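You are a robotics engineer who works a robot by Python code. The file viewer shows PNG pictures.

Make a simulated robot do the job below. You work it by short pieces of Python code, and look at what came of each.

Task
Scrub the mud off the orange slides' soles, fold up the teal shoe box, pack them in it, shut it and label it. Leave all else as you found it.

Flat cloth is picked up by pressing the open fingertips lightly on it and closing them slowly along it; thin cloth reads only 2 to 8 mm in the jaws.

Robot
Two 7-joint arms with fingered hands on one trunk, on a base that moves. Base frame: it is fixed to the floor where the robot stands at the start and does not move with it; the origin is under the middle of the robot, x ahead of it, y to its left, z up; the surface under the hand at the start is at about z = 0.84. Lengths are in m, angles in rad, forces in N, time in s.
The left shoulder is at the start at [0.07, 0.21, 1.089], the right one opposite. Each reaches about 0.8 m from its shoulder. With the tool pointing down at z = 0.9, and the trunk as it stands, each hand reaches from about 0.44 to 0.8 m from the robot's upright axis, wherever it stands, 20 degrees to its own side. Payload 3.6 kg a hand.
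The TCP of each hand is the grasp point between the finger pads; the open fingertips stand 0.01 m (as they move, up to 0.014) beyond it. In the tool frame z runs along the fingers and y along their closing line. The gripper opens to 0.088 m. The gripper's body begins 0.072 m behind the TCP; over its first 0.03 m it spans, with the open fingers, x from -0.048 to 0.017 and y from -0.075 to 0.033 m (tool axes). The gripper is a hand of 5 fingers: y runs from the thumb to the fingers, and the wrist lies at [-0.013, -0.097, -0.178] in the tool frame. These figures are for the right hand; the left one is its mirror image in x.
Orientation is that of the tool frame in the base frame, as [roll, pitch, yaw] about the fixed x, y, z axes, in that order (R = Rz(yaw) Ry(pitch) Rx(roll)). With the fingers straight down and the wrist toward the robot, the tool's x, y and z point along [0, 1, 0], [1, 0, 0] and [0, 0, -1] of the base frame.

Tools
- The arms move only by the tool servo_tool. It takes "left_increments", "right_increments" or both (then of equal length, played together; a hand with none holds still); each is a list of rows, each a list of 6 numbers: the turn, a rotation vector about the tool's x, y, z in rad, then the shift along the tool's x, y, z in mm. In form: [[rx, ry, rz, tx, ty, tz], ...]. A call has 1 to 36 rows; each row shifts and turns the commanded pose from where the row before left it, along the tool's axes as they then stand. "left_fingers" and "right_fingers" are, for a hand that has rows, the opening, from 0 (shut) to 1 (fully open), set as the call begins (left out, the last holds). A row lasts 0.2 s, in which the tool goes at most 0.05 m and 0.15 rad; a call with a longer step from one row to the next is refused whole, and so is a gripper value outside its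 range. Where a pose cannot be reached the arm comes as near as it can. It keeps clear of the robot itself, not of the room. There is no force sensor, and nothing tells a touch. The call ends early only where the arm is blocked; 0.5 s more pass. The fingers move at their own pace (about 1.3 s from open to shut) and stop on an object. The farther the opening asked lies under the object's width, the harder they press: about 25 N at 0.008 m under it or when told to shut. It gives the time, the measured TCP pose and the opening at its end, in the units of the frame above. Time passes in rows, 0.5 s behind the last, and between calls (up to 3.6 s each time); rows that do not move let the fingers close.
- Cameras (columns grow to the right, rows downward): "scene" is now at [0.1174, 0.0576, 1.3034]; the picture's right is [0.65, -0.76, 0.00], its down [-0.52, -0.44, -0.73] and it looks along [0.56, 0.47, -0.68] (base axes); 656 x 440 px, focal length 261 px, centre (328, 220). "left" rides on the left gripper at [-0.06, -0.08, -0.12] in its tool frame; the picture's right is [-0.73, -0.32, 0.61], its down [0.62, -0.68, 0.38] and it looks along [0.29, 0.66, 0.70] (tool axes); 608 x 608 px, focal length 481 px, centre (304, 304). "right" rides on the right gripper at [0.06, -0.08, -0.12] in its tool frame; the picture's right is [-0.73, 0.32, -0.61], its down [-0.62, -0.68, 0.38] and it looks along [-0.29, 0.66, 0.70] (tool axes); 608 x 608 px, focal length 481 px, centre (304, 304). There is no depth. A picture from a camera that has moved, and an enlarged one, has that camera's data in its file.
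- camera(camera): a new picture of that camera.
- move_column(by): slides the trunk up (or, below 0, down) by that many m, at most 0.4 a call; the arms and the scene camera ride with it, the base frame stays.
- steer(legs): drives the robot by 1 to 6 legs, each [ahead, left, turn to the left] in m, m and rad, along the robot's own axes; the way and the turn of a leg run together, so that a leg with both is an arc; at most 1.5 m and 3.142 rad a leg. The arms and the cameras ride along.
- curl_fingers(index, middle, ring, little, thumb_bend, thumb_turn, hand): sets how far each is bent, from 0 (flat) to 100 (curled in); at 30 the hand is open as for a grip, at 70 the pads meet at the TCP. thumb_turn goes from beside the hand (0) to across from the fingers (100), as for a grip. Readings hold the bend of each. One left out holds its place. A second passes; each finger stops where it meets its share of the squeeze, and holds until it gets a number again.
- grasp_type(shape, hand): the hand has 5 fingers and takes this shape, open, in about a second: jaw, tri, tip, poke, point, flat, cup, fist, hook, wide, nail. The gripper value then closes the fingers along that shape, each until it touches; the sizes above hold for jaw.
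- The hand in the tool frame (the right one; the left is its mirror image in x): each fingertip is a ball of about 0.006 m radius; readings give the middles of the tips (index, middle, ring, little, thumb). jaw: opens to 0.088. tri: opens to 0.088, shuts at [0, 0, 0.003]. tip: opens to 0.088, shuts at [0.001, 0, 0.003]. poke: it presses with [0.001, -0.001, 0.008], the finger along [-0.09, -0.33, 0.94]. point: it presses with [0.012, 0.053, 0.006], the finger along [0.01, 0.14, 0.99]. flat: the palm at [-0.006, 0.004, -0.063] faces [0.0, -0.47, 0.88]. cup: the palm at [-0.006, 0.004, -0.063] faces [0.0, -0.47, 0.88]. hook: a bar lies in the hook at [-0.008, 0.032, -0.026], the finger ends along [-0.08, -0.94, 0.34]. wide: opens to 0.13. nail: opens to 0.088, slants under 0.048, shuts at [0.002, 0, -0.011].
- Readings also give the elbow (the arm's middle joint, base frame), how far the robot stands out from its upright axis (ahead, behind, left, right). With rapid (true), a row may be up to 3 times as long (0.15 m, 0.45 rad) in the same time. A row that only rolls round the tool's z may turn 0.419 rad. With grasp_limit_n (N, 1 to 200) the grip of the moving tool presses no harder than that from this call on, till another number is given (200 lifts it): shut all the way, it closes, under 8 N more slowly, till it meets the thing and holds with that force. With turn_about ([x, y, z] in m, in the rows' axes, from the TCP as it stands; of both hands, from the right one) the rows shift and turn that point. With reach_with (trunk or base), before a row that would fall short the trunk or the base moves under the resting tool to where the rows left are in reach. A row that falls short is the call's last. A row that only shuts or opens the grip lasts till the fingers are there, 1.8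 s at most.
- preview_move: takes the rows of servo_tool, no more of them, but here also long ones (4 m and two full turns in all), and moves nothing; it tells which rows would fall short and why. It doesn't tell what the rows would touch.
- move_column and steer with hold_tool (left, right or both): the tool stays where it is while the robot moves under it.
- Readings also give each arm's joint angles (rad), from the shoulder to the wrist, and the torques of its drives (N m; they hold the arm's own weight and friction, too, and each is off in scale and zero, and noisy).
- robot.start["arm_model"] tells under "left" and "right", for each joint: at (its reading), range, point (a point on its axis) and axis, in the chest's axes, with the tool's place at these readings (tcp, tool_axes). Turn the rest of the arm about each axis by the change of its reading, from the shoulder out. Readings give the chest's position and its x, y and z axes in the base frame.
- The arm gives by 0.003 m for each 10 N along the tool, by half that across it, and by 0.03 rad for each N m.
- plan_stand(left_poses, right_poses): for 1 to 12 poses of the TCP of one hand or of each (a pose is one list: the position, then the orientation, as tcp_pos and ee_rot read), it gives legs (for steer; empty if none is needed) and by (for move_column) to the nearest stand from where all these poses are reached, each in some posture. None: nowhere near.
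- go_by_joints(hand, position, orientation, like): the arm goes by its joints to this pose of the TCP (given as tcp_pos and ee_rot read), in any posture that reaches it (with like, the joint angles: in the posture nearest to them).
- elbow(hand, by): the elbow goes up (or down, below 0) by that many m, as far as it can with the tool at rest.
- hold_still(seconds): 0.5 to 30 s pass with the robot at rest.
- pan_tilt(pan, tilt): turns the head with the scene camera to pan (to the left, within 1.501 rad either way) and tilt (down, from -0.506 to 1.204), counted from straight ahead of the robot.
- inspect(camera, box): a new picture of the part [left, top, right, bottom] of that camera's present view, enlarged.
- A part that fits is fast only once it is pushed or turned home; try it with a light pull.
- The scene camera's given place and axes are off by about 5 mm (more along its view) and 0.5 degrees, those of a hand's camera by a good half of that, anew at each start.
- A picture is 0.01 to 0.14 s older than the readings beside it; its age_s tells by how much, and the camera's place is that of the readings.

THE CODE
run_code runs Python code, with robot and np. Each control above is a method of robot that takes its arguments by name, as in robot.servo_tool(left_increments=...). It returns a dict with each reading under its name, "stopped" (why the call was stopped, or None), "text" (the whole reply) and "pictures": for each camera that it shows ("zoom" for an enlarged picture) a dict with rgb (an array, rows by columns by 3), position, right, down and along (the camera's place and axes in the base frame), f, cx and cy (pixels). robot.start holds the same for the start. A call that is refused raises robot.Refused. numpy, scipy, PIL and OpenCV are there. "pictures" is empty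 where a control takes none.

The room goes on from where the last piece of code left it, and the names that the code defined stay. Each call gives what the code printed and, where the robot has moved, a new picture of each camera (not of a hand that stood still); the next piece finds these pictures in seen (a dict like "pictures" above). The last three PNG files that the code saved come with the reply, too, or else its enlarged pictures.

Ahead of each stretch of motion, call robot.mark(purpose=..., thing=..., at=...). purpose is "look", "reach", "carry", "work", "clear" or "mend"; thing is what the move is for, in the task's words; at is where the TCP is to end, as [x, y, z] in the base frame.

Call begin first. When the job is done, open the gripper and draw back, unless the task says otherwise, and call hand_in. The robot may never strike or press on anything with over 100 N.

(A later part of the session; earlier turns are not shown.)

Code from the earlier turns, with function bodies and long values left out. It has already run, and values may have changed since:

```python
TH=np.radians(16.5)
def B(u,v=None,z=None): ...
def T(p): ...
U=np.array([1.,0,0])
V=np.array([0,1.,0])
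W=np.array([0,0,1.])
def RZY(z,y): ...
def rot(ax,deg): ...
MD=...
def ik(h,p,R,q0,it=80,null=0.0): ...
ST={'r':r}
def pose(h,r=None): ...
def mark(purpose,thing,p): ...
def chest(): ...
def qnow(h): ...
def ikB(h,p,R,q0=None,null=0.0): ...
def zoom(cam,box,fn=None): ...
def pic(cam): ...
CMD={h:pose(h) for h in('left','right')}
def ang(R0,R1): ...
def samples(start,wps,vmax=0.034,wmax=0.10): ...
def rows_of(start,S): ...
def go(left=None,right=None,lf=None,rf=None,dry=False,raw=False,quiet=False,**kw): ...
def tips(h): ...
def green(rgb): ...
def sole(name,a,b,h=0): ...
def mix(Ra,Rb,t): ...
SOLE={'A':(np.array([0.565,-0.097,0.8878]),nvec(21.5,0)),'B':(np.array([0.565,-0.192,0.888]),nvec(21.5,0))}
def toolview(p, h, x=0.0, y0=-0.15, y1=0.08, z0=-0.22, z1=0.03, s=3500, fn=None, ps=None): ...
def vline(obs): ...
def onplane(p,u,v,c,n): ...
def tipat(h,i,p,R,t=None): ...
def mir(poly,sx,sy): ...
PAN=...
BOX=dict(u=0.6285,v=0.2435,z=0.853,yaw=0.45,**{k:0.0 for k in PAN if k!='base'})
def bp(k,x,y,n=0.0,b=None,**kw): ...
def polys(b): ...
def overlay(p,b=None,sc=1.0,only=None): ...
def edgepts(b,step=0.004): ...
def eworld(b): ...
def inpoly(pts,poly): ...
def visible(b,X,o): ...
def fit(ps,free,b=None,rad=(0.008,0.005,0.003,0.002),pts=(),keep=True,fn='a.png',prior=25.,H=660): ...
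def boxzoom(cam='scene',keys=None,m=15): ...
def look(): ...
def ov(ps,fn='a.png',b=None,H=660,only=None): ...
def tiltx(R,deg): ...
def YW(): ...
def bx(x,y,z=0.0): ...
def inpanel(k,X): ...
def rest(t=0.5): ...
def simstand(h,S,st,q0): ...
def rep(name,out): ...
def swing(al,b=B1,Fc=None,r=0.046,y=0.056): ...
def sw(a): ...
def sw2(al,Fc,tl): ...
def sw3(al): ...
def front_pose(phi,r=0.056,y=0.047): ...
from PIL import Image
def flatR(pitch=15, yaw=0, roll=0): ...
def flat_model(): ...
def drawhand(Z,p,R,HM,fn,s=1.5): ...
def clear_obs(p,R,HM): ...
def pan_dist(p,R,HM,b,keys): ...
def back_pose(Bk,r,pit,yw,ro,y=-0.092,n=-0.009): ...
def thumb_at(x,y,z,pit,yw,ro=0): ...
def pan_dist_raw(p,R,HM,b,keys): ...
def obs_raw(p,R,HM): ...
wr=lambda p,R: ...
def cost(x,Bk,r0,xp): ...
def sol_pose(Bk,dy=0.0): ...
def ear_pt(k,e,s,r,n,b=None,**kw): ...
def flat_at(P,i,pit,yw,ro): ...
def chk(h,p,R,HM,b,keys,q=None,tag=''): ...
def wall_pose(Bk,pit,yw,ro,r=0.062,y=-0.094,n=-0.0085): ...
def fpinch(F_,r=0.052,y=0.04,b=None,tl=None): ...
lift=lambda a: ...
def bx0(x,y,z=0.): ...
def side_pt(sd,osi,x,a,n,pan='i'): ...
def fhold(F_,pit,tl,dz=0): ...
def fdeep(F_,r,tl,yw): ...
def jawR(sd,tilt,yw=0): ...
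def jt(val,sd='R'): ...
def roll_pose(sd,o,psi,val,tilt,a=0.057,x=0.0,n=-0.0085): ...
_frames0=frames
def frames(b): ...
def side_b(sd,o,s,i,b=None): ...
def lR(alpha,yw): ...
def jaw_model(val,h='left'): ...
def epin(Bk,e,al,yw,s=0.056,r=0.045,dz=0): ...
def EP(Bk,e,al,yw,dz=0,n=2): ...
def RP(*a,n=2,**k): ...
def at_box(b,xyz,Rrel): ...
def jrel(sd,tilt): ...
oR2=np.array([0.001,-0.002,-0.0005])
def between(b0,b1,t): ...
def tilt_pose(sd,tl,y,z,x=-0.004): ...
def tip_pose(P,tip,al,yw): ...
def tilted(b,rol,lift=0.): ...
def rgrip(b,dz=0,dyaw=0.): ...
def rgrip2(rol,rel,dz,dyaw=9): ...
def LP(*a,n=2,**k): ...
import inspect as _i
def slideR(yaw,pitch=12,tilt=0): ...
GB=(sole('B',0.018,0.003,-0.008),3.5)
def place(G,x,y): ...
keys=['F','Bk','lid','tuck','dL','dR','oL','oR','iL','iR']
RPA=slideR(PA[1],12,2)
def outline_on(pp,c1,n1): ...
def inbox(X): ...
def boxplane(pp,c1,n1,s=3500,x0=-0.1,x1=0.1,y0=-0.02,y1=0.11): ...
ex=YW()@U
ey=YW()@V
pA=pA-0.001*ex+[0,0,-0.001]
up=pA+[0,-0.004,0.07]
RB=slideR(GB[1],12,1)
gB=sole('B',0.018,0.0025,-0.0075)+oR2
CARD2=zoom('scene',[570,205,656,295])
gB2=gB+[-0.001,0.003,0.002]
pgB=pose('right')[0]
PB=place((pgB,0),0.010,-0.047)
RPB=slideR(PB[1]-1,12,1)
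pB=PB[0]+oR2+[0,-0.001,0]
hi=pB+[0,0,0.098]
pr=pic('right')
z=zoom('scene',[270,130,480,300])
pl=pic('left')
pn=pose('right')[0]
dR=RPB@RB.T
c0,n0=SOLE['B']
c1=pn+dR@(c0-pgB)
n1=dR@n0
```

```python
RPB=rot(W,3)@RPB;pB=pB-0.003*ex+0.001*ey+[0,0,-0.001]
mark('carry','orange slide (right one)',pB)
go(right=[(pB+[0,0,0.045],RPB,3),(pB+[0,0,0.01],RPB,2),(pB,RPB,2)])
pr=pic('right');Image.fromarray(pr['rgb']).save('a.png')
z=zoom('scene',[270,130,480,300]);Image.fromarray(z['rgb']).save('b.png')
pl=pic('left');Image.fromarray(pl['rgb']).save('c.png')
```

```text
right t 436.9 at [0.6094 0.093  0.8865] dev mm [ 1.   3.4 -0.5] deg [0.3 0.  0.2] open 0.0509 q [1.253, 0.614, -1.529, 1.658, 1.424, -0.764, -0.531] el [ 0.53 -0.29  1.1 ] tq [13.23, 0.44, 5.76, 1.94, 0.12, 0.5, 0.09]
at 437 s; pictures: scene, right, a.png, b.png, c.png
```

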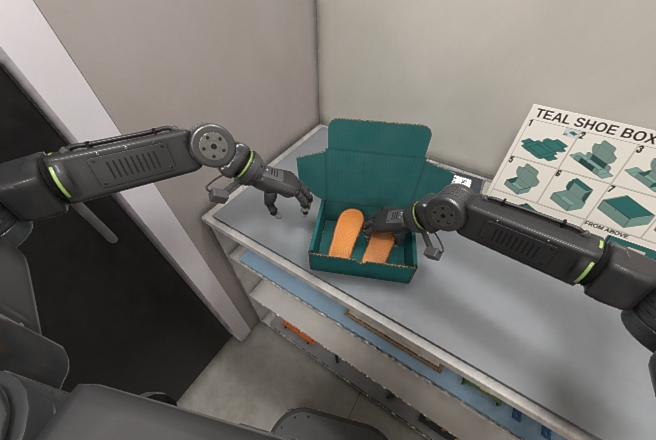

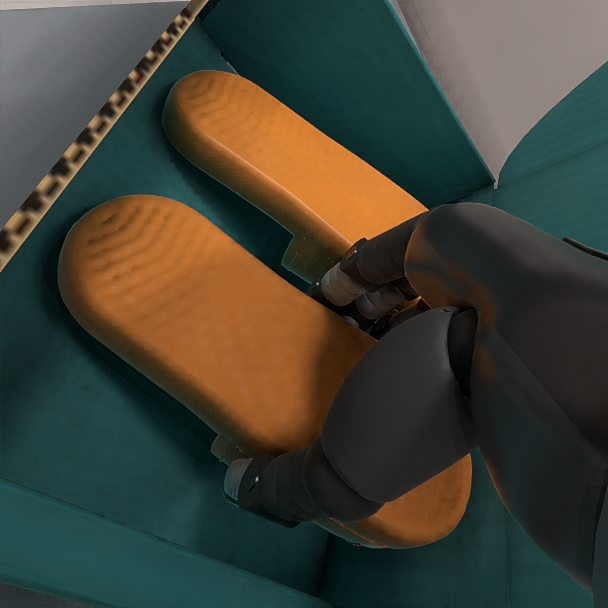

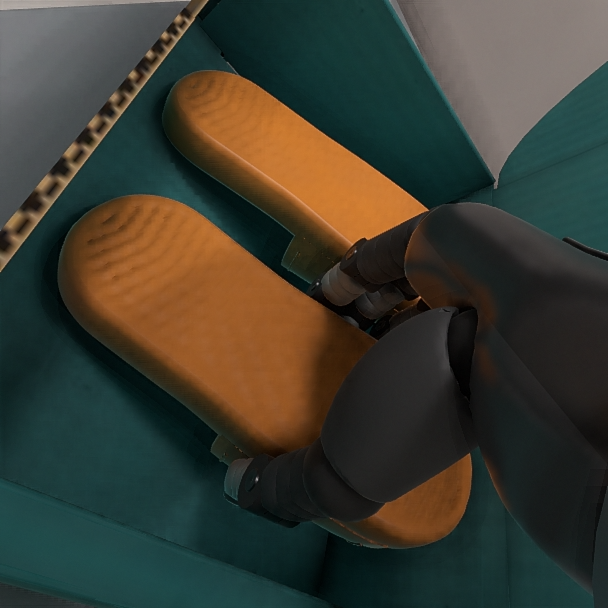

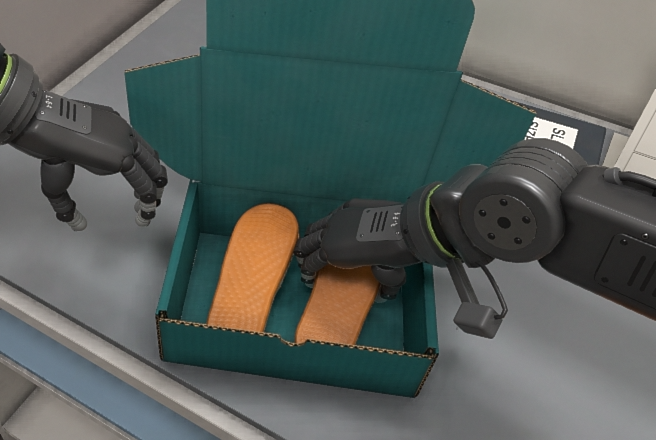

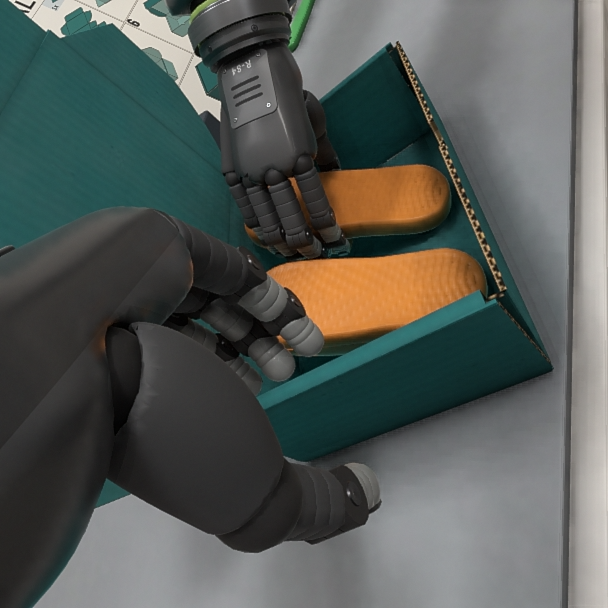

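```python
print(PAN['dL']);print(PAN['lid']);print(PAN['tuck']);print(PAN['Bk']);print(PAN['F'][3])
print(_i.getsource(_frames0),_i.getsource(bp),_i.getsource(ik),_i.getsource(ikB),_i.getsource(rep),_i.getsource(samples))
print(MD['left']['rng'].round(2).T,MD['right']['rng'].round(2).T)
print(inbox(bp('lid',0.1538,0,0)),inbox(bp('lid',0.3088,0,0)),inbox(bp('F',-0.1538,0.05,0)))
```

```text
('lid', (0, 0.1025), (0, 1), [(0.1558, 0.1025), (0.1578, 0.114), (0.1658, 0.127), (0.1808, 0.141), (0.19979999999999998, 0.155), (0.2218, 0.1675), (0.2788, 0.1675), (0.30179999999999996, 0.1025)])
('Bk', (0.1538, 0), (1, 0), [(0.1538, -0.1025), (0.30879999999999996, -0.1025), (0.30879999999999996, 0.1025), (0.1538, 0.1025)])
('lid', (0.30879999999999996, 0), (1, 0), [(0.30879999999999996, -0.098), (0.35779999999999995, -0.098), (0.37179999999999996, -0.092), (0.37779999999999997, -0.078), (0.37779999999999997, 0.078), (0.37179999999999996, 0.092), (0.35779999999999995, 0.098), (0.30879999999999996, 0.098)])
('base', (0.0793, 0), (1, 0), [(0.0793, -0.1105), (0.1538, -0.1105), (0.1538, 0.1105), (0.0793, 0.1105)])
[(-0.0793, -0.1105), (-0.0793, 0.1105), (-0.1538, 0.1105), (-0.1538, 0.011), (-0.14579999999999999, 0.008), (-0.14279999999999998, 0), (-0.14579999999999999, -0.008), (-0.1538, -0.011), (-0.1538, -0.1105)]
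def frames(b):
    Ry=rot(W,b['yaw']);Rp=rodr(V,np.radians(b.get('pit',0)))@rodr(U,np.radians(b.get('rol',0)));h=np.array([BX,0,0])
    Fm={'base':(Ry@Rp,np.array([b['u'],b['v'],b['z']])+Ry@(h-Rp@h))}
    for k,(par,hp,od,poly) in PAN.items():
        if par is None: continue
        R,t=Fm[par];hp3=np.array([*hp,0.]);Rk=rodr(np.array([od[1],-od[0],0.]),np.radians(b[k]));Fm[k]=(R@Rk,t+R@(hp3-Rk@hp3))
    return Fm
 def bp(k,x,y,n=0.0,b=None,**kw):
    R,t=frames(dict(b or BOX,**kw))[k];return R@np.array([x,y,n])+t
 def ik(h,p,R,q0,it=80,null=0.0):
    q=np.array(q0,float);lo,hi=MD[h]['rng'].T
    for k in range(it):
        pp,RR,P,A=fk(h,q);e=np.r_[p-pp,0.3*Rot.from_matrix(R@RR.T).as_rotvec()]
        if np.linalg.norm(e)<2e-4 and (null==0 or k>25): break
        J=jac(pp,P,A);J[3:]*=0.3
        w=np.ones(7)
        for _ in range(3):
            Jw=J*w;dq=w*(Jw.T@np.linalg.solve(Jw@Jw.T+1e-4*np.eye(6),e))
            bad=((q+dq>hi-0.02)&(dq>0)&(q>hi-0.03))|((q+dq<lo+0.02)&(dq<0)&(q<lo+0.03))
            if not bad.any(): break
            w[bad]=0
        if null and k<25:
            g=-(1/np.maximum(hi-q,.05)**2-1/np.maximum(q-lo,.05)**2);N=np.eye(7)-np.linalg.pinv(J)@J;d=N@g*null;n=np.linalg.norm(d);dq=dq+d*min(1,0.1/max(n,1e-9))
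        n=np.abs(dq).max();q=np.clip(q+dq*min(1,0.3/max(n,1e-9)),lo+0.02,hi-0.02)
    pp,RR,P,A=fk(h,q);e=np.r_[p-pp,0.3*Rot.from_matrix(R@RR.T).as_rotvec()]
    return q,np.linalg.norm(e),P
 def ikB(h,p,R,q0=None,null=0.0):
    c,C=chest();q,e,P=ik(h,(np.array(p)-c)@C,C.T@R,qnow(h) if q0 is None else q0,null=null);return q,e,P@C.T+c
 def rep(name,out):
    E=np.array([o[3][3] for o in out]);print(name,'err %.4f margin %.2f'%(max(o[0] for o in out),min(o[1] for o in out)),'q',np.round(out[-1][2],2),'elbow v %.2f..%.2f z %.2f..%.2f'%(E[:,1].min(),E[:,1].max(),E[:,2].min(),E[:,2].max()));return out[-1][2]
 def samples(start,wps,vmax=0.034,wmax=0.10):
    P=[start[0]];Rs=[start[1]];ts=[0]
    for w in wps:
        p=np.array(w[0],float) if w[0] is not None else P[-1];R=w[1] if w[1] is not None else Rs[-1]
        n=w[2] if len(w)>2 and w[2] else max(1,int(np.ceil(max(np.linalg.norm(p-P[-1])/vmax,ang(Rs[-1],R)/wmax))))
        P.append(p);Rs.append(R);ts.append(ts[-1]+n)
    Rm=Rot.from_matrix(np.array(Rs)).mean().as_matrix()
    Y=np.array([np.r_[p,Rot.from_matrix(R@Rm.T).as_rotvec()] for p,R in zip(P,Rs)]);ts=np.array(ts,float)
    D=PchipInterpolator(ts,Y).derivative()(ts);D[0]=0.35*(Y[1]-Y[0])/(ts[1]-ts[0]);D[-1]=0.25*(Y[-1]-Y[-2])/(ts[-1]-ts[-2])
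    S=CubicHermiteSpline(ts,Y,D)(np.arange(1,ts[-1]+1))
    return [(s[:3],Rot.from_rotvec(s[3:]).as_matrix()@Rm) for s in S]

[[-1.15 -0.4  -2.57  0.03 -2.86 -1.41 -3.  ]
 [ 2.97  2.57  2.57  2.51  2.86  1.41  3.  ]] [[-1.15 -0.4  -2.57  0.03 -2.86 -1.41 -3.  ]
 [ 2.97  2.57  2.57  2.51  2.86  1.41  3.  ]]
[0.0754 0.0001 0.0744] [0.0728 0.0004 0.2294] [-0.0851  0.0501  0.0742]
at 437 s; pictures: none, as the robot has not moved
```

```python
def flap_pose(sd,phi,d,beta,lam,s=0.121,w=0.037,b=None):
    b=b or BOX;sg=1 if sd=='L' else -1
    ph,dd,be,la=np.radians([phi,d,beta,lam])
    a=np.array([-np.sin(ph),0,np.cos(ph)]);n=np.array([-np.cos(ph),0,-np.sin(ph)]);yy=np.array([0,sg,0.])
    f=np.cos(dd)*yy+np.sin(dd)*n;m=np.sin(dd)*yy-np.cos(dd)*n
    z0=-(np.cos(be)*f+np.sin(be)*a);zt=np.cos(la)*z0-np.sin(la)*m;yt=np.cos(la)*m+np.sin(la)*z0
    X=np.array([0.0754,0,0.0744])+s*a+0.1025*yy+w*f
    Ry=rot(W,b['yaw']);R=Ry@RZY(zt,yt);p=np.array([b['u'],b['v'],b['z']])+Ry@X
    return p-0.002*R[:,2],R
def ftraj(sd,b0,b1,lam0=-20,lam1=22,phi1=50):
    S=[]
    for d in np.linspace(0,96,13): S.append(flap_pose(sd,0,d,b0,np.interp(d,[0,30,96],[lam0,-10,lam1])))
    for ph in np.linspace(0,phi1,8)[1:]: S.append(flap_pose(sd,ph,96,b0+(b1-b0)*ph/phi1,lam1))
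    return S
c0_,_=chest()
for back in (0,0.1,0.18):
  for dz in (0,):
    st=(c0_[0]-back*np.cos(np.radians(20)),c0_[1]-back*np.sin(np.radians(20)),c0_[2]+dz,20)
    for b0,b1 in ((20,60),(40,60),(55,70)):
        for h,sd in(('left','L'),('right','R')):
            S=ftraj(sd,b0,b1);pre=samples(CMD[h],[(S[0][0],S[0][1],12)])
            o=simstand(h,pre+S,st,qnow(h));o=o[12:]
            print(back,b0,b1,end=' ');rep(h,o);print('     ',o[0][2].round(2),o[12][2].round(2),'elb',o[-1][3][3].round(2))
```

```text
0 20 60 left err 0.0409 margin 0.02 q [-0.3  -0.21 -0.42  2.26  2.02  0.86 -0.85] elbow v 0.06..0.46 z 0.89..1.26
      [ 1.62  1.12 -1.99  1.97  2.65  0.39  0.17] [ 0.16 -0.38 -0.3   2.15  2.21  1.22 -1.32] elb [0.06 0.07 0.9 ]
0 20 60 right err 0.0001 margin 0.02 q [-0.12  0.03 -0.6   2.22 -1.02 -1.08  2.42] elbow v -0.39..-0.14 z 0.88..1.04
      [ 0.71  0.87 -0.78  1.87  0.74 -0.41  1.62] [ 0.28 -0.17 -0.48  2.09 -0.8  -1.39  1.99] elb [ 0.23 -0.23  0.88]
0 40 60 left err 0.1091 margin 0.02 q [-0.28 -0.17 -0.44  2.26 -1.12 -0.9   2.32] elbow v 0.06..0.46 z 0.89..1.25
      [ 1.15  1.11 -1.28  2.02  0.49 -0.58  1.93] [ 1.82  0.74 -1.85  1.97  0.91 -1.39  2.98] elb [0.07 0.08 0.89]
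0 40 60 right err 0.0974 margin 0.02 q [-0.15 -0.01 -0.57  2.22 -1.03 -1.04  2.39] elbow v -0.39..-0.16 z 0.88..1.24
      [ 0.91  0.9  -0.93  1.93  0.69 -0.67  1.52] [ 1.78  0.62 -1.81  1.91  0.88 -1.39  2.98] elb [ 0.22 -0.23  0.88]
0 55 70 left err 0.1095 margin 0.02 q [-0.22 -0.23 -0.43  2.32 -0.94 -1.09  2.06] elbow v 0.06..0.46 z 0.89..1.31
      [ 1.34  1.07 -1.42  2.04  0.57 -0.79  1.74] [ 2.05  0.54 -2.05  1.83  1.35 -1.39  2.98] elb [0.09 0.07 0.89]
0 55 70 right err 0.0981 margin 0.02 q [-0.17 -0.2  -0.47  2.28 -0.87 -1.1   2.03] elbow v -0.37..-0.12 z 0.89..1.30
      [ 1.04  0.87 -1.02  1.95  0.66 -0.88  1.41] [ 1.99  0.44 -1.99  1.78  1.3  -1.39  2.98] elb [ 0.19 -0.17  0.89]
0.1 20 60 left err 0.0621 margin 0.02 q [ 0.01 -0.31 -0.24  1.96  2.12  0.8  -0.92] elbow v 0.04..0.41 z 0.90..1.27
      [ 1.44  0.89 -1.72  1.51  2.66  0.15  0.14] [ 0.45 -0.38 -0.13  1.76  2.26  1.11 -1.23] elb [0.07 0.04 0.9 ]
0.1 20 60 right err 0.0744 margin 0.02 q [ 0.07 -0.23 -0.32  1.91  2.21  0.83 -0.91] elbow v -0.37..-0.12 z 0.89..1.27
      [ 1.43  0.76 -1.68  1.38  2.22  0.05  0.57] [ 0.49 -0.33 -0.23  1.7   2.34  1.13 -1.2 ] elb [ 0.16 -0.18  0.89]
0.1 40 60 left err 0.2234 margin 0.02 q [ 0.03 -0.25 -0.28  1.96  2.13  0.85 -0.87] elbow v 0.06..0.38 z 0.89..1.29
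      [ 2.04  0.64 -2.54  1.56  2.62  0.3   0.47] [ 1.86  0.72 -2.54  1.83  2.84  0.88  0.91] elb [0.07 0.06 0.89]
0.1 40 60 right err 0.0535 margin 0.02 q [ 0.2   0.04 -0.54  1.91 -0.86 -1.08  2.48] elbow v -0.36..-0.19 z 0.89..1.22
      [ 1.32  0.74 -1.38  1.44  0.97 -0.39  1.4 ] [ 1.69  0.4  -1.79  1.55  0.8  -1.39  2.98] elb [ 0.23 -0.24  0.89]
0.1 55 70 left err 0.0712 margin 0.02 q [ 0.17 -0.06 -0.41  2.   -0.77 -1.23  2.23] elbow v 0.12..0.40 z 0.89..1.27
      [ 1.54  0.84 -1.64  1.58  0.75 -0.56  1.62] [ 1.89  0.39 -1.98  1.49  1.23 -1.39  2.96] elb [0.09 0.12 0.89]
0.1 55 70 right err 0.0553 margin 0.02 q [ 0.26  0.02 -0.52  1.96 -0.67 -1.26  2.28] elbow v -0.35..-0.21 z 0.90..1.25
      [ 1.34  0.7  -1.33  1.46  0.87 -0.62  1.28] [ 1.82  0.32 -1.89  1.41  1.18 -1.39  2.86] elb [ 0.24 -0.23  0.9 ]
0.18 20 60 left err 0.1571 margin 0.02 q [ 0.6   0.3  -0.85  1.65  2.49  1.31 -0.29] elbow v 0.21..0.34 z 0.95..1.25
      [ 1.33  0.62 -1.47  1.    2.59 -0.12  0.09] [ 0.91  0.17 -0.76  1.37  2.77  1.36 -0.59] elb [0.08 0.23 0.95]
0.18 20 60 right err 0.1583 margin 0.02 q [ 1.25 -0.37 -0.    0.05 -1.4  -0.78  2.98] elbow v -0.21..-0.08 z 1.13..1.15
      [ 1.36  0.1  -0.65  0.05  2.14 -0.69 -0.32] [ 1.41 -0.34 -1.8   0.05  0.5  -0.83  2.9 ] elb [ 0.3  -0.1   1.13]
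0.18 40 60 left err 0.1674 margin 0.02 q [ 0.53  0.24 -0.75  1.65 -0.71 -1.25  2.78] elbow v 0.21..0.32 z 0.94..1.31
      [ 1.73  0.56 -2.14  1.07  2.24 -0.01  0.65] [ 1.73  0.3  -1.91  1.23  0.89 -1.28  2.98] elb [0.07 0.21 0.94]
0.18 40 60 right err 0.0106 margin 0.02 q [ 0.77  0.35 -1.08  1.6  -0.51 -1.3   2.98] elbow v -0.32..-0.23 z 0.98..1.17
      [ 1.39  0.46 -1.39  0.86  1.73 -0.35  0.58] [ 1.44  0.23 -1.4   1.14  0.53 -1.39  2.68] elb [ 0.3  -0.3   0.98]
0.18 55 70 left err 0.1099 margin 0.02 q [ 0.5   0.12 -0.57  1.69 -0.59 -1.29  2.48] elbow v 0.17..0.31 z 0.93..1.31
      [ 1.93  0.39 -2.54  1.08  2.84  0.03  0.2 ] [ 1.96  0.07 -2.4   0.97  1.69 -1.06  2.69] elb [0.08 0.18 0.93]
0.18 55 70 right err 0.1434 margin 0.02 q [ 1.24 -0.37 -0.35  0.05 -1.01 -0.81  2.98] elbow v -0.18..-0.08 z 1.11..1.20
      [ 1.5   0.04 -1.14  0.05  1.84 -0.61 -0.11] [ 1.61 -0.26 -1.58  0.05  1.1  -1.21  2.11] elb [ 0.29 -0.09  1.12]
at 437 s; pictures: none, as the robot has not moved
```

```python
def BR(): return rot(W,BOX['yaw'])
def Bp(X): return np.array([BOX['u'],BOX['v'],BOX['z']])+BR()@np.array(X,float)
HG=np.array([0.0754,0,0.0744])
def dirn(a): a=np.radians(a);return np.array([-np.sin(a),0,np.cos(a)])
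def nout(a): a=np.radians(a);return np.array([np.cos(a),0,np.sin(a)])
def tuck_pt(phi,t,r,y,n=0): return HG+0.155*dirn(phi)+r*dirn(phi+t)+n*nout(phi+t)+[0,y,0]
def pitchR(h,th,side,yw=0):
    # y=+x_box pitched by th; hand leans to its own side by 'side' about tool y
    sg=1 if h=='left' else -1;z=-dirn(th);y=nout(th);s=np.radians(side)
    return BR()@rot(W,-sg*yw)@RZY(np.cos(s)*z-np.sin(s)*sg*V,y)
def sideR(h,gam,beta,roll=0):
    sg=1 if h=='left' else -1;b=np.radians(beta)
    return BR()@rot(W,sg*gam)@rot(V,-roll)@RZY(np.array([0,-sg*np.cos(b),-np.sin(b)]),U)
def flap_pt(sd,phi,d,s,w,n=0):
    sg=1 if sd=='L' else -1;dd=np.radians(d);a=dirn(phi);nn=-nout(phi);yy=np.array([0,sg,0.])
    return HG+s*a+0.1025*yy+w*(np.cos(dd)*yy+np.sin(dd)*nn)+n*(np.sin(dd)*yy-np.cos(dd)*nn)
for back in (0,0.08):
  st=(c0_[0]-back*np.cos(np.radians(20)),c0_[1]-back*np.sin(np.radians(20)),c0_[2],20)
  for h,sd in(('left','L'),('right','R')):
    for side in (15,30,45):
        S=[(Bp(tuck_pt(0,t,0.05,0)),pitchR(h,np.interp(t,[0,30,80,120],[20,30,52,52]),side)) for t in range(0,121,10)]
        pre=samples(CMD[h],[(S[0][0]+[0,0,0.03],S[0][1],14)]);o=simstand(h,pre+S,st,qnow(h))
        print('tuck',back,side,end=' ');rep(h,o);print('     ',o[14][2].round(2),'q6',min(abs(x[2][5]) for x in o).round(2))
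    for gam,beta in ((30,30),(30,45),(30,60),(20,45)):
        R=sideR(h,gam,beta)
        S=[(Bp(flap_pt(sd,0,d,0.115,0.045)),R) for d in range(0,97,12)]+[(Bp(flap_pt(sd,ph,96,0.115,0.045)),R) for ph in range(10,51,10)]
        pre=samples(CMD[h],[(S[0][0],S[0][1],14)]);o=simstand(h,pre+S,st,qnow(h))
        print('flap',back,gam,beta,end=' ');rep(h,o);print('     ',o[14][2].round(2),o[22][2].round(2),'q6',min(abs(x[2][5]) for x in o).round(2))
```

```text
tuck 0 15 left err 0.0245 margin 0.02 q [ 2.18  0.15 -2.55  2.13  0.09 -1.39  2.73] elbow v 0.26..0.46 z 1.18..1.37
      [ 1.74  0.56 -1.56  1.87  0.78 -1.22  1.57] q6 0.71
tuck 0 30 left err 0.0002 margin 0.29 q [ 1.26  0.73 -1.64  2.15 -0.45 -1.09  2.02] elbow v 0.40..0.46 z 1.11..1.23
      [ 1.65  0.68 -1.51  1.92  0.74 -0.97  1.66] q6 0.62
tuck 0 45 left err 0.0002 margin 0.36 q [ 0.92  0.79 -1.27  2.07 -0.63 -0.65  2.12] elbow v 0.41..0.46 z 1.05..1.21
      [ 1.53  0.77 -1.45  1.92  0.67 -0.7   1.75] q6 0.45
flap 0 30 30 left err 0.0002 margin 0.12 q [ 0.78  1.07 -1.31  2.39 -0.11 -1.03  2.6 ] elbow v 0.44..0.47 z 1.07..1.18
      [ 1.08  1.09 -1.22  2.07  0.41 -0.77  2.3 ] [ 1.05  1.01 -1.22  2.24  0.28 -1.    2.41] q6 0.26
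flap 0 30 45 left err 0.0002 margin 0.11 q [ 1.18  1.01 -1.58  2.4   0.22 -1.24  2.46] elbow v 0.45..0.46 z 1.12..1.18
      [ 1.4   1.04 -1.46  2.04  0.66 -0.98  2.11] [ 1.38  0.96 -1.46  2.21  0.56 -1.17  2.27] q6 0.48
flap 0 30 60 left err 0.0002 margin 0.02 q [ 1.51  0.88 -1.8   2.35  0.53 -1.39  2.4 ] elbow v 0.43..0.46 z 1.17..1.19
      [ 1.56  0.92 -1.56  1.97  0.84 -1.2   1.94] [ 1.57  0.84 -1.56  2.12  0.79 -1.36  2.12] q6 0.63
flap 0 20 45 left err 0.0002 margin 0.15 q [ 1.23  1.1  -1.61  2.37  0.28 -0.99  2.33] elbow v 0.45..0.46 z 1.13..1.18
      [ 1.48  1.08 -1.56  1.98  0.83 -0.75  1.89] [ 1.45  1.02 -1.54  2.16  0.67 -0.93  2.11] q6 0.48
tuck 0 15 right err 0.0002 margin 0.04 q [ 1.16  0.52 -1.5   2.1  -0.36 -1.29  1.67] elbow v -0.30..-0.22 z 1.08..1.18
      [ 1.46  0.41 -1.22  1.79  0.66 -1.34  1.31] q6 0.75
tuck 0 30 right err 0.0002 margin 0.29 q [ 0.91  0.61 -1.24  2.08 -0.41 -0.88  1.68] elbow v -0.31..-0.26 z 1.03..1.16
      [ 1.36  0.51 -1.15  1.83  0.71 -1.09  1.36] q6 0.73
tuck 0 45 right err 0.0002 margin 0.43 q [ 0.65  0.58 -0.92  2.   -0.31 -0.43  1.57] elbow v -0.32..-0.28 z 0.98..1.13
      [ 1.25  0.59 -1.1   1.83  0.76 -0.81  1.39] q6 0.43
flap 0 30 30 right err 0.0002 margin 0.18 q [ 0.41  0.86 -0.85  2.32  0.05 -0.96  2.15] elbow v -0.40..-0.30 z 1.00..1.10
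      [ 0.79  0.83 -0.8   1.98  0.54 -0.86  1.88] [ 0.73  0.77 -0.82  2.16  0.37 -1.04  2.01] q6 0.47
flap 0 30 45 right err 0.0002 margin 0.12 q [ 0.78  0.87 -1.12  2.33  0.26 -1.25  2.11] elbow v -0.39..-0.30 z 1.04..1.11
      [ 1.04  0.83 -1.    1.95  0.66 -1.1   1.8 ] [ 1.02  0.76 -1.03  2.13  0.54 -1.27  1.95] q6 0.63
flap 0 30 60 right err 0.0001 margin 0.02 q [ 1.36  0.81 -1.62  2.29  0.53 -1.39  2.24] elbow v -0.35..-0.30 z 1.11..1.16
      [ 1.22  0.75 -1.12  1.87  0.75 -1.34  1.68] [ 1.41  0.73 -1.37  2.04  0.75 -1.39  1.96] q6 0.72
flap 0 20 45 right err 0.0002 margin 0.22 q [ 0.87  0.96 -1.18  2.29  0.39 -1.01  2.  ] elbow v -0.40..-0.30 z 1.07..1.11
      [ 1.14  0.89 -1.11  1.88  0.88 -0.9   1.6 ] [ 1.11  0.85 -1.12  2.08  0.71 -1.04  1.81] q6 0.63
tuck 0.08 15 left err 0.0002 margin 0.17 q [ 1.55  0.5  -1.88  1.86 -0.22 -1.23  2.05] elbow v 0.32..0.41 z 1.17..1.27
      [ 1.83  0.43 -1.72  1.5   0.9  -0.96  1.46] q6 0.64
tuck 0.08 30 left err 0.0002 margin 0.48 q [ 1.32  0.64 -1.63  1.84 -0.44 -0.88  2.12] elbow v 0.35..0.41 z 1.12..1.26
      [ 1.78  0.54 -1.71  1.54  0.89 -0.7   1.56] q6 0.52
tuck 0.08 45 left err 0.0002 margin 0.47 q [ 0.93  0.65 -1.15  1.75 -0.62 -0.42  2.11] elbow v 0.36..0.41 z 1.04..1.26
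      [ 1.72  0.61 -1.72  1.54  0.85 -0.42  1.69] q6 0.27
flap 0.08 30 30 left err 0.0389 margin 0.02 q [ 1.88  0.72 -2.55  2.1   2.84  0.93  0.39] elbow v 0.38..0.42 z 1.16..1.28
      [ 2.03  0.69 -2.55  1.68  2.84  0.42  0.53] [ 2.03  0.67 -2.55  1.86  2.84  0.61  0.52] q6 0.15
flap 0.08 30 45 left err 0.0002 margin 0.36 q [ 1.36  0.91 -1.69  2.11  0.34 -1.05  2.45] elbow v 0.40..0.42 z 1.14..1.20
      [ 1.56  0.86 -1.64  1.68  0.78 -0.79  2.03] [ 1.54  0.83 -1.63  1.87  0.65 -0.97  2.22] q6 0.39
flap 0.08 30 60 left err 0.0002 margin 0.22 q [ 1.57  0.79 -1.82  2.05  0.62 -1.2   2.29] elbow v 0.38..0.42 z 1.17..1.22
      [ 1.69  0.74 -1.74  1.59  0.97 -0.99  1.83] [ 1.7   0.71 -1.74  1.78  0.89 -1.13  2.03] q6 0.57
flap 0.08 20 45 left err 0.0002 margin 0.44 q [ 1.45  0.96 -1.78  2.07  0.4  -0.8   2.33] elbow v 0.41..0.42 z 1.16..1.21
      [ 1.69  0.86 -1.83  1.61  1.03 -0.55  1.79] [ 1.65  0.86 -1.77  1.82  0.79 -0.71  2.06] q6 0.38
tuck 0.08 15 right err 0.0002 margin 0.31 q [ 1.26  0.47 -1.53  1.8  -0.3  -1.07  1.76] elbow v -0.28..-0.23 z 1.10..1.22
      [ 1.59  0.33 -1.38  1.42  0.79 -1.06  1.21] q6 0.71
tuck 0.08 30 right err 0.0002 margin 0.56 q [ 1.02  0.53 -1.24  1.77 -0.38 -0.67  1.76] elbow v -0.31..-0.26 z 1.05..1.20
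      [ 1.53  0.43 -1.36  1.45  0.88 -0.82  1.25] q6 0.65
tuck 0.08 45 right err 0.0001 margin 0.59 q [ 0.8   0.47 -0.92  1.67 -0.22 -0.25  1.54] elbow v -0.31..-0.27 z 1.00..1.19
      [ 1.49  0.5  -1.39  1.44  1.03 -0.52  1.26] q6 0.25
flap 0.08 30 30 right err 0.0002 margin 0.47 q [ 0.73  0.82 -1.05  2.04  0.16 -0.82  2.21] elbow v -0.40..-0.27 z 1.03..1.12
      [ 1.09  0.75 -1.09  1.61  0.66 -0.66  1.85] [ 1.01  0.72 -1.05  1.83  0.47 -0.84  2.03] q6 0.33
flap 0.08 30 45 right err 0.0002 margin 0.34 q [ 1.05  0.81 -1.3   2.04  0.38 -1.05  2.12] elbow v -0.39..-0.27 z 1.08..1.13
      [ 1.28  0.71 -1.24  1.57  0.79 -0.89  1.72] [ 1.26  0.7  -1.25  1.78  0.65 -1.04  1.92] q6 0.54
flap 0.08 30 60 right err 0.0002 margin 0.12 q [ 1.25  0.72 -1.43  1.98  0.58 -1.27  2.  ] elbow v -0.35..-0.27 z 1.10..1.15
      [ 1.42  0.62 -1.34  1.48  0.87 -1.11  1.59] [ 1.41  0.6  -1.35  1.69  0.79 -1.25  1.78] q6 0.65
flap 0.08 20 45 right err 0.0002 margin 0.53 q [ 1.16  0.88 -1.41  1.99  0.52 -0.82  1.99] elbow v -0.40..-0.27 z 1.10..1.15
      [ 1.4   0.75 -1.4   1.49  1.09 -0.69  1.46] [ 1.37  0.75 -1.39  1.72  0.86 -0.81  1.75] q6 0.55
at 437 s; pictures: none, as the robot has not moved
```

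```python
V1=(zoom('scene',[270,100,480,300]),pic('left'),pic('right'))
fit(V1,['u','v','yaw','F','Bk','lid','tuck','dL','dR'],fn=None)
HG=inbox(bp('lid',0.1538,0,0));print(HG,BOX['Bk']+BOX['lid']-90)
ph0=BOX['Bk']+BOX['lid']-90
SIDE=30
Rt0=pitchR('right',30,SIDE);pt0=Bp(tuck_pt(ph0,0,0.048,0.003))-0.002*Rt0[:,2]+oR2
up=pB+[-0.003,0.0,0.075]
w1=[(None,None,2),(pB+[0,0,0.03],RPB,2),(up,RPB,2)]
w2=[(Bp([-0.012,-0.04,0.17]),mix(RPB,Rt0,0.28),3),(Bp([-0.005,-0.025,0.265]),mix(RPB,Rt0,0.68),4),(pt0+BR()@[-0.04,-0.008,0.04],mix(RPB,Rt0,0.93),3),(pt0+BR()@[-0.004,0,0.036],Rt0,2),(pt0,Rt0,3)]
print(np.degrees(ang(RPB,Rt0)))
S=samples((up,RPB),w2);q=qnow('right')
for i,(p,R) in enumerate(S): q=chk('right',p,R,jaw_model(0.5,'right'),BOX,keys,q,tag=str(i))
print(np.abs(np.array(rows_of((up,RPB),S))).max(0))
```

```text
fit {'u': (np.float64(0.5829), 0.1), 'v': (np.float64(0.1322), 0.1), 'yaw': (np.float64(23.3), 0.0), 'F': (np.float64(88.3), 0.1), 'Bk': (np.float64(89.2), 0.2), 'lid': (np.float64(2.8), 0.3), 'tuck': (np.float64(0.0), 0.5), 'dL': (np.float64(0.4), 0.5), 'dR': (np.float64(2.5), 0.3)}
[0.0804 0.0001 0.0745] 2.0007756817589097
82.05444217170596
0 0.0 [ 1.38  0.67 -1.46  1.8   1.46 -0.86 -0.33] el [ 0.54 -0.31  1.14] {} {}
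1 0.0 [ 1.38  0.72 -1.43  1.89  1.38 -0.81 -0.12] el [ 0.53 -0.32  1.14] {} {}
2 0.0 [ 1.39  0.76 -1.39  1.96  1.28 -0.78  0.1 ] el [ 0.53 -0.33  1.15] {} {}
3 0.0 [ 1.38  0.78 -1.35  2.01  1.19 -0.78  0.31] el [ 0.53 -0.34  1.15] {} {}
4 0.0 [ 1.38  0.79 -1.31  2.06  1.08 -0.79  0.53] el [ 0.53 -0.34  1.15] {} {}
5 0.0 [ 1.37  0.78 -1.25  2.1   0.97 -0.84  0.75] el [ 0.53 -0.34  1.15] {} {}
6 0.0 [ 1.37  0.76 -1.2   2.13  0.86 -0.91  0.94] el [ 0.53 -0.33  1.15] {} {}
7 0.0 [ 1.37  0.72 -1.16  2.13  0.78 -0.99  1.11] el [ 0.53 -0.32  1.15] {} {}
8 0.0 [ 1.38  0.66 -1.13  2.1   0.71 -1.06  1.24] el [ 0.54 -0.31  1.15] {} {}
9 0.0 [ 1.38  0.61 -1.11  2.05  0.64 -1.1   1.32] el [ 0.54 -0.29  1.15] {} {'tuck': (0.019, 10)}
10 0.0 [ 1.36  0.56 -1.11  1.98  0.58 -1.09  1.37] el [ 0.54 -0.28  1.14] {} {'tuck': (0.018, 10)}
11 0.0 [ 1.35  0.53 -1.12  1.92  0.55 -1.08  1.38] el [ 0.54 -0.27  1.14] {} {}
12 0.0002 [ 1.33  0.53 -1.13  1.92  0.53 -1.06  1.39] el [ 0.54 -0.27  1.13] {} {'tuck': (0.018, 29)}
13 0.0 [ 1.3   0.53 -1.14  1.92  0.49 -1.04  1.4 ] el [ 0.54 -0.27  1.12] {} {'tuck': (0.013, 19)}
14 0.0002 [ 1.28  0.54 -1.15  1.92  0.47 -1.03  1.4 ] el [ 0.54 -0.27  1.12] {} {'tuck': (0.003, 19)}
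[ 0.0676  0.025   0.1371  7.2255 23.7173 23.7008]
at 437 s; pictures: 646_zoom.png
```

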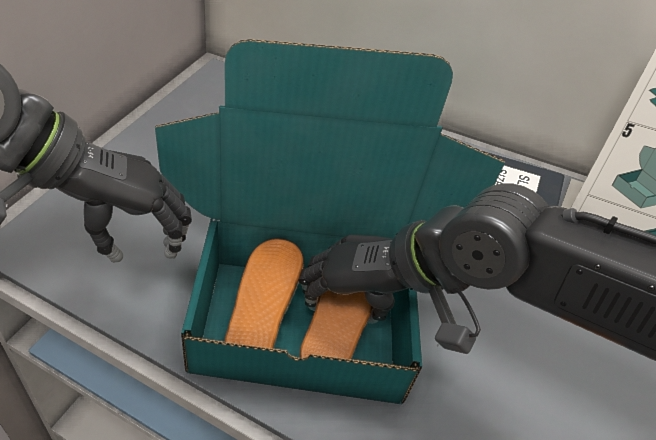

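```python
SIDE=25;RT=0.050
Rt0=pitchR('right',28,SIDE);pt0=Bp(tuck_pt(ph0,0,RT,0.003))-0.002*Rt0[:,2]+oR2
mark('clear','orange slide (right one)',up)
go(right=w1,rf=0.8)
w2=[(Bp([-0.012,-0.04,0.165]),mix(RPB,Rt0,0.25),3),(Bp([-0.005,-0.025,0.265]),mix(RPB,Rt0,0.66),4),(pt0+BR()@[-0.04,-0.008,0.038],mix(RPB,Rt0,0.92),3),(pt0+BR()@[-0.004,0,0.034],Rt0,2),(pt0,Rt0,3)]
mark('reach','teal shoe box: tuck of the lid',pt0)
go(right=w2,rf=0.5)
V1=(zoom('scene',[270,70,500,300]),pic('left'),pic('right'))
fit(V1,['u','v','yaw','F','Bk','lid','tuck','dL','dR'],keep=False)
print(inbox(tips('right')).round(4),inbox(bp('tuck',0.3778,0,0)))
```

```text
Traceback (most recent call last):
  File "code186", line 3, in <module>
    mark('clear','orange slide (right one)',up)
    ~~~~^^^^^^^^^^^^^^^^^^^^^^^^^^^^^^^^^^^^^^^
  File "code13", line 10, in mark
    def mark(purpose,thing,p): robot.mark(purpose=purpose,thing=thing,at=[float(x) for x in B(p)])
                                                                                            ~^^^
  File "code9", line 5, in B
    p=np.array(u if v is None else [u,v,z],float); return p@RT.T
                                                            ^^^^
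AttributeError: 'float' object has no attribute 'T'
at 437 s; pictures: none, as the robot has not moved
```

```python
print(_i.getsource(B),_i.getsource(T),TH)
RT=rot(W,16.5)
print(T(B([1,2,3])),pose('right')[0],T(ST['r']['right_tcp_pos']) if 'right_tcp_pos' in ST['r'] else '')
mine={'HG','BR','dR','c0','n0','up','ex','ey','th','keys','RA','RB','PA','PB','GA','GB','SIDE','ph0','dirn','nout','Bp','place','hi','c1','n1','c','z','d','f','m','S','o','q','R','pre','st','k','a','b','x','y','r','n','im','ims','rows','cols','lab','nl','cc','bb','w1','w2','V1','p','pp','X','pn','Rn','pg','Rg','sideR','pitchR','inbox'}
import dis,types
def gl(code):
    s={i.argval for i in dis.get_instructions(code) if i.opname=='LOAD_GLOBAL'}
    for c_ in code.co_consts:
        if isinstance(c_,types.CodeType): s|=gl(c_)
    return s
for k_,v_ in list(globals().items()):
    if isinstance(v_,types.FunctionType) and v_.__globals__ is globals():
        u_=gl(v_.__code__)&mine
        if u_: print(k_,v_.__code__.co_filename,u_)
```

```text
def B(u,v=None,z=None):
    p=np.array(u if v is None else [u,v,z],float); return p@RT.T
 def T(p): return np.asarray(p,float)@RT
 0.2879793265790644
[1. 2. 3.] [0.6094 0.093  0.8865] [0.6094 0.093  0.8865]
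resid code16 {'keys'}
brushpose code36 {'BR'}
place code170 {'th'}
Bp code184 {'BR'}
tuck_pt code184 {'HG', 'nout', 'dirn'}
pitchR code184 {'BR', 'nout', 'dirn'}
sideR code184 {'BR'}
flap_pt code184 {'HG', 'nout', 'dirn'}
at 437 s; pictures: none, as the robot has not moved
```

```python
SIDE=25;r_t=0.050
Rt0=pitchR('right',28,SIDE);pt0=Bp(tuck_pt(ph0,0,r_t,0.003))-0.002*Rt0[:,2]+oR2
mark('clear','orange slide (right one)',up)
go(right=w1,rf=0.8)
w2=[(Bp([-0.012,-0.04,0.165]),mix(RPB,Rt0,0.25),3),(Bp([-0.005,-0.025,0.265]),mix(RPB,Rt0,0.66),4),(pt0+BR()@[-0.04,-0.008,0.038],mix(RPB,Rt0,0.92),3),(pt0+BR()@[-0.004,0,0.034],Rt0,2),(pt0,Rt0,3)]
mark('reach','teal shoe box: tuck of the lid',pt0)
go(right=w2,rf=0.5)
V1=(zoom('scene',[270,70,500,300]),pic('left'),pic('right'))
fit(V1,['u','v','yaw','F','Bk','lid','tuck','dL','dR'],keep=False)
print(inbox(tips('right')).round(4),inbox(bp('tuck',0.3778,0,0)))
```

```text
right t 439.5 at [0.6061 0.092  0.9608] dev mm [ 0.6  2.4 -1.2] deg [0.3 0.  0.2] open 0.0703 q [1.388, 0.642, -1.482, 1.747, 1.499, -0.881, -0.457] el [ 0.54 -0.3   1.14] tq [13.67, 0.22, 5.6, 1.22, 0.2, 0.4, 0.04]
Traceback (most recent call last):
  File "code188", line 7, in <module>
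    go(right=w2,rf=0.5)
    ~~^^^^^^^^^^^^^^^^^
  File "code22", line 40, in go
    if not dry and not kw.get('rapid'): assert mt<=50 and mr<=0.15,(h,mt,mr)
                                               ^^^^^^^^^^^^^^^^^^^
AssertionError: ('right', np.float64(26.97360446469962), np.float64(0.15137309002704386))
at 439 s; pictures: scene, right
```

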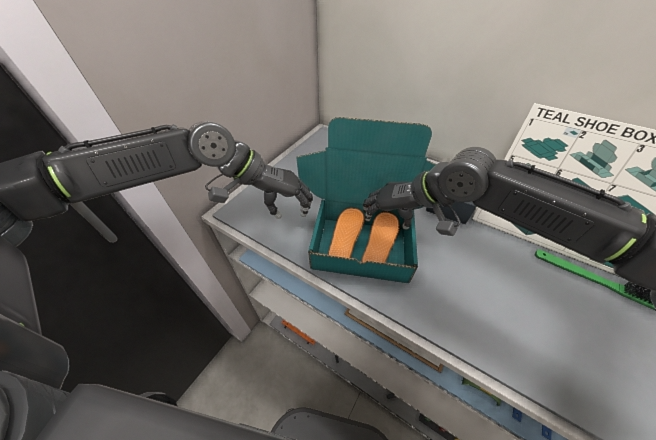

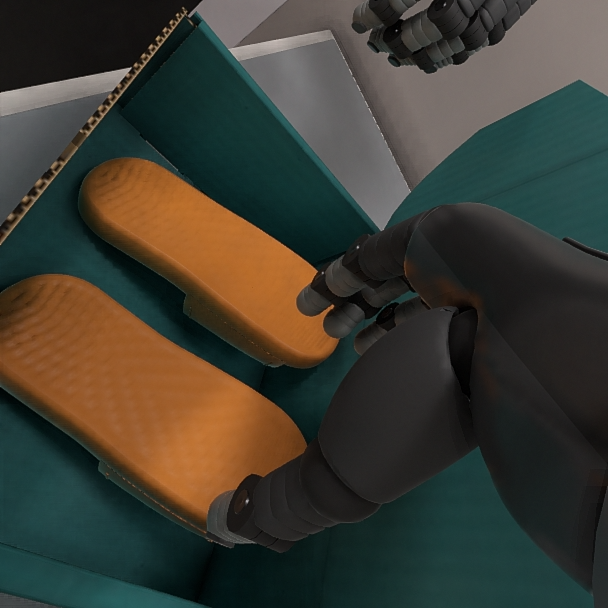

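```python
SOL_IN=(zoom('right',[0,130,360,560]),zoom('scene',[320,195,410,275]))
w2=[(Bp([-0.012,-0.04,0.165]),mix(RPB,Rt0,0.22),3),(Bp([-0.005,-0.025,0.27]),mix(RPB,Rt0,0.68),5),(pt0+BR()@[-0.04,-0.008,0.038],mix(RPB,Rt0,0.92),3),(pt0+BR()@[-0.004,0,0.034],Rt0,2),(pt0,Rt0,3)]
mark('reach','teal shoe box: tuck of the lid',pt0)
go(right=w2,rf=0.5)
V1=(zoom('scene',[270,70,500,300]),pic('left'),pic('right'))
fit(V1,['u','v','yaw','F','Bk','lid','tuck','dL','dR'],keep=False)
print(inbox(tips('right')).round(4),inbox(bp('tuck',0.3778,0,0)))
Image.fromarray(SOL_IN[0]['rgb']).save('b.png');Image.fromarray(SOL_IN[1]['rgb']).save('c.png')
```

```text
right t 443.2 at [0.6493 0.1616 1.1326] dev mm [-0.1  0.7 -0.4] deg [ 0.3 -0.   0.3] open 0.0435 q [1.354, 0.513, -1.182, 1.915, 0.518, -1.126, 1.395] el [ 0.54 -0.26  1.14] tq [12.82, -0.48, 5.02, 0.67, -0.61, 0.47, -0.01]
fit {'u': (np.float64(0.5828), 0.1), 'v': (np.float64(0.1321), 0.1), 'yaw': (np.float64(23.4), 0.0), 'F': (np.float64(88.3), 0.1), 'Bk': (np.float64(90.8), 0.3), 'lid': (np.float64(0.5), 0.4), 'tuck': (np.float64(0.2), 0.5), 'dL': (np.float64(-4.5), 0.6), 'dR': (np.float64(1.9), 0.4)}
[[ 0.0982  0.0068  0.2934]
 [ 0.1004 -0.0063  0.2882]
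 [ 0.1027 -0.0199  0.2858]
 [ 0.1026 -0.036   0.2888]
 [ 0.048   0.0025  0.2648]] [0.0725 0.0006 0.2984]
at 443 s; pictures: scene, right, a.png, b.png, c.png
```

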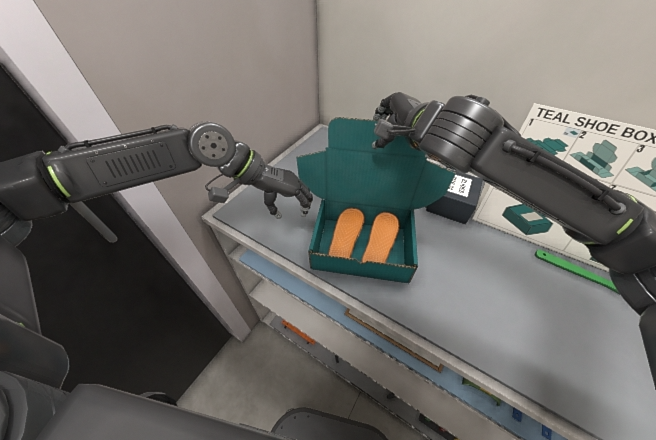

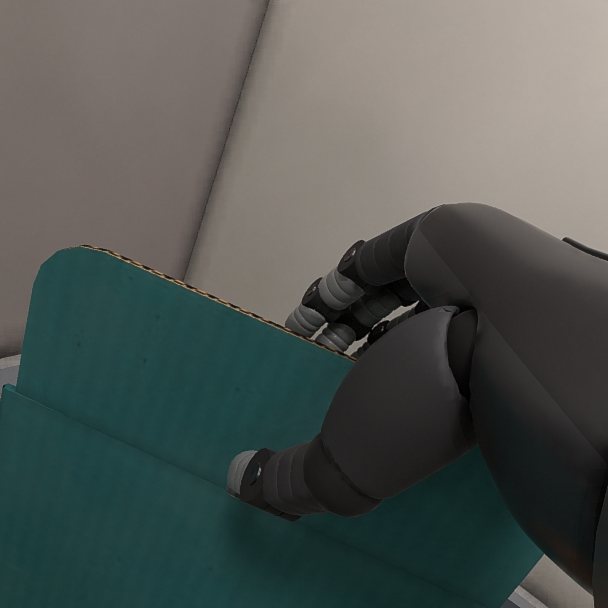

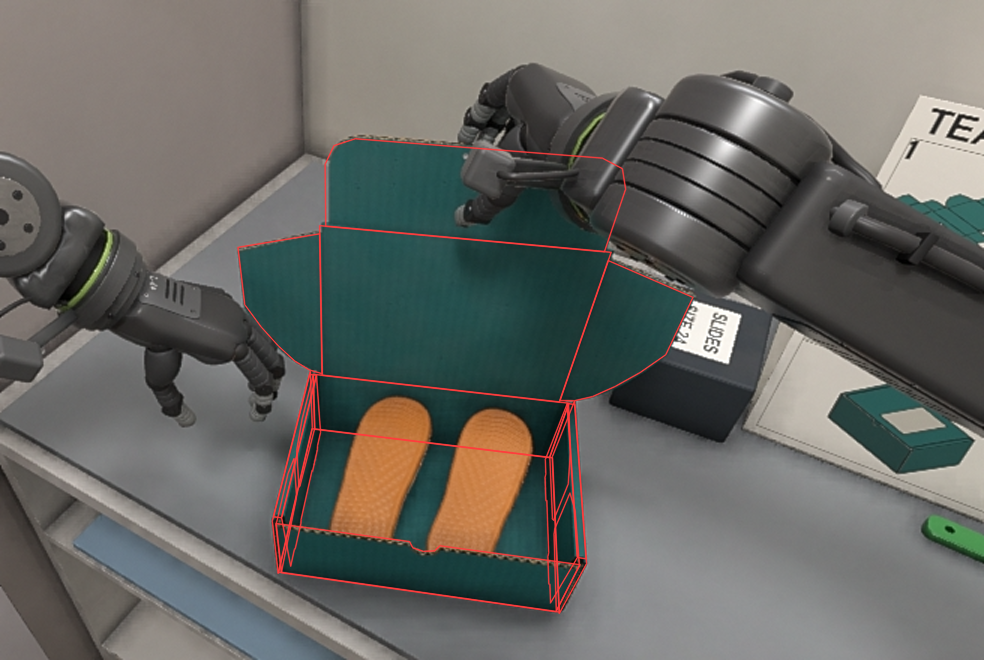

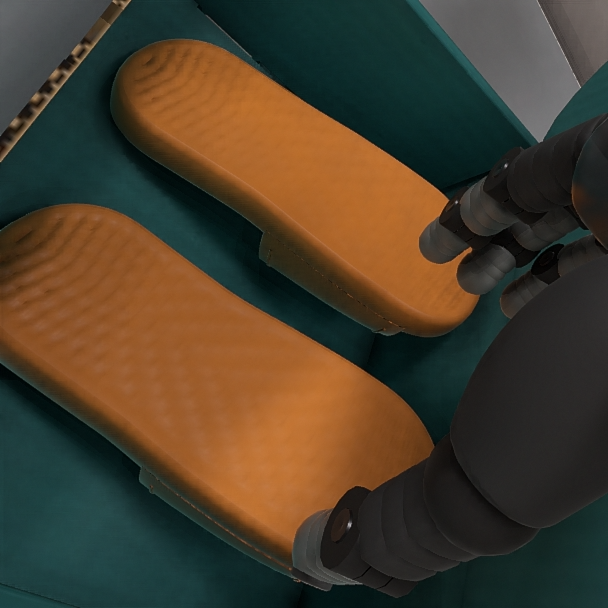

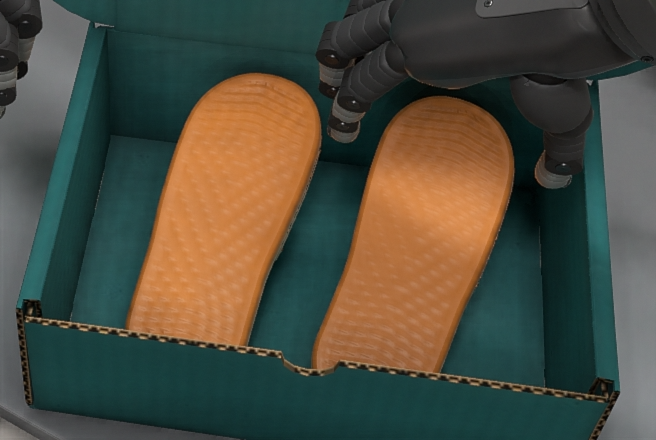

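```python
def tuckpose(t,phi=None):
    phi=ph0+2*t/115 if phi is None else phi
    R=pitchR('right',np.interp(t,[0,20,80,117],[28,34,56,62]),SIDE)
    return Bp(tuck_pt(phi,t,r_t,0.003))-0.002*R[:,2]+oR2,R
mark('reach','teal shoe box: tuck of the lid',pt0)
go(right=[(None,None,2)],rf=0)
mark('work','teal shoe box: tuck of the lid',tuckpose(40)[0])
go(right=[tuckpose(t) for t in (5,12,21,31,40)],raw=True)
def look(free=('u','v','yaw','Bk','lid','tuck','dL','dR'),box=(270,70,500,300),keep=True,**init):
    V1=(zoom('scene',list(box)),pic('left'),pic('right'))
    b=fit(V1,list(free),b=dict(BOX,**init),keep=keep);return V1,b
V1,b_=look(tuck=40,keep=False);print(inbox(tips('right')).round(4))
```

```text
right t 445.6 at [0.6495 0.1615 1.1324] dev mm [ 0.1  0.5 -0.6] deg [0.1 0.1 0.4] open 0.0 q [1.354, 0.513, -1.182, 1.913, 0.52, -1.126, 1.393] el [ 0.54 -0.26  1.14] tq [13.11, -0.31, 5.75, 1.17, -0.68, 0.57, 0.1]
right t 447.2 at [0.6151 0.1485 1.1217] dev mm [-2.7  1.2  2.3] deg [ 0.2 -0.1  0.6] open 0.0 q [1.215, 0.578, -1.23, 2.128, 0.113, -1.124, 1.52] el [ 0.53 -0.28  1.1 ] tq [9.04, 0.78, 2.54, 0.04, 0.2, -0.51, -0.09]
fit {'u': (np.float64(0.5935), 0.1), 'v': (np.float64(0.1415), 0.1), 'yaw': (np.float64(16.1), 0.0), 'Bk': (np.float64(91.2), 0.3), 'lid': (np.float64(12.2), 0.3), 'tuck': (np.float64(10.1), 0.2), 'dL': (np.float64(5.0), 0.7), 'dR': (np.float64(3.9), 0.4)}
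[[ 0.0413  0.0095  0.2727]
 [ 0.0421 -0.0054  0.2673]
 [ 0.0422 -0.0184  0.2625]
 [ 0.0397 -0.0335  0.2651]
 [ 0.0334  0.0042  0.2661]]
at 447 s; pictures: scene, right, a.png, b.png
```

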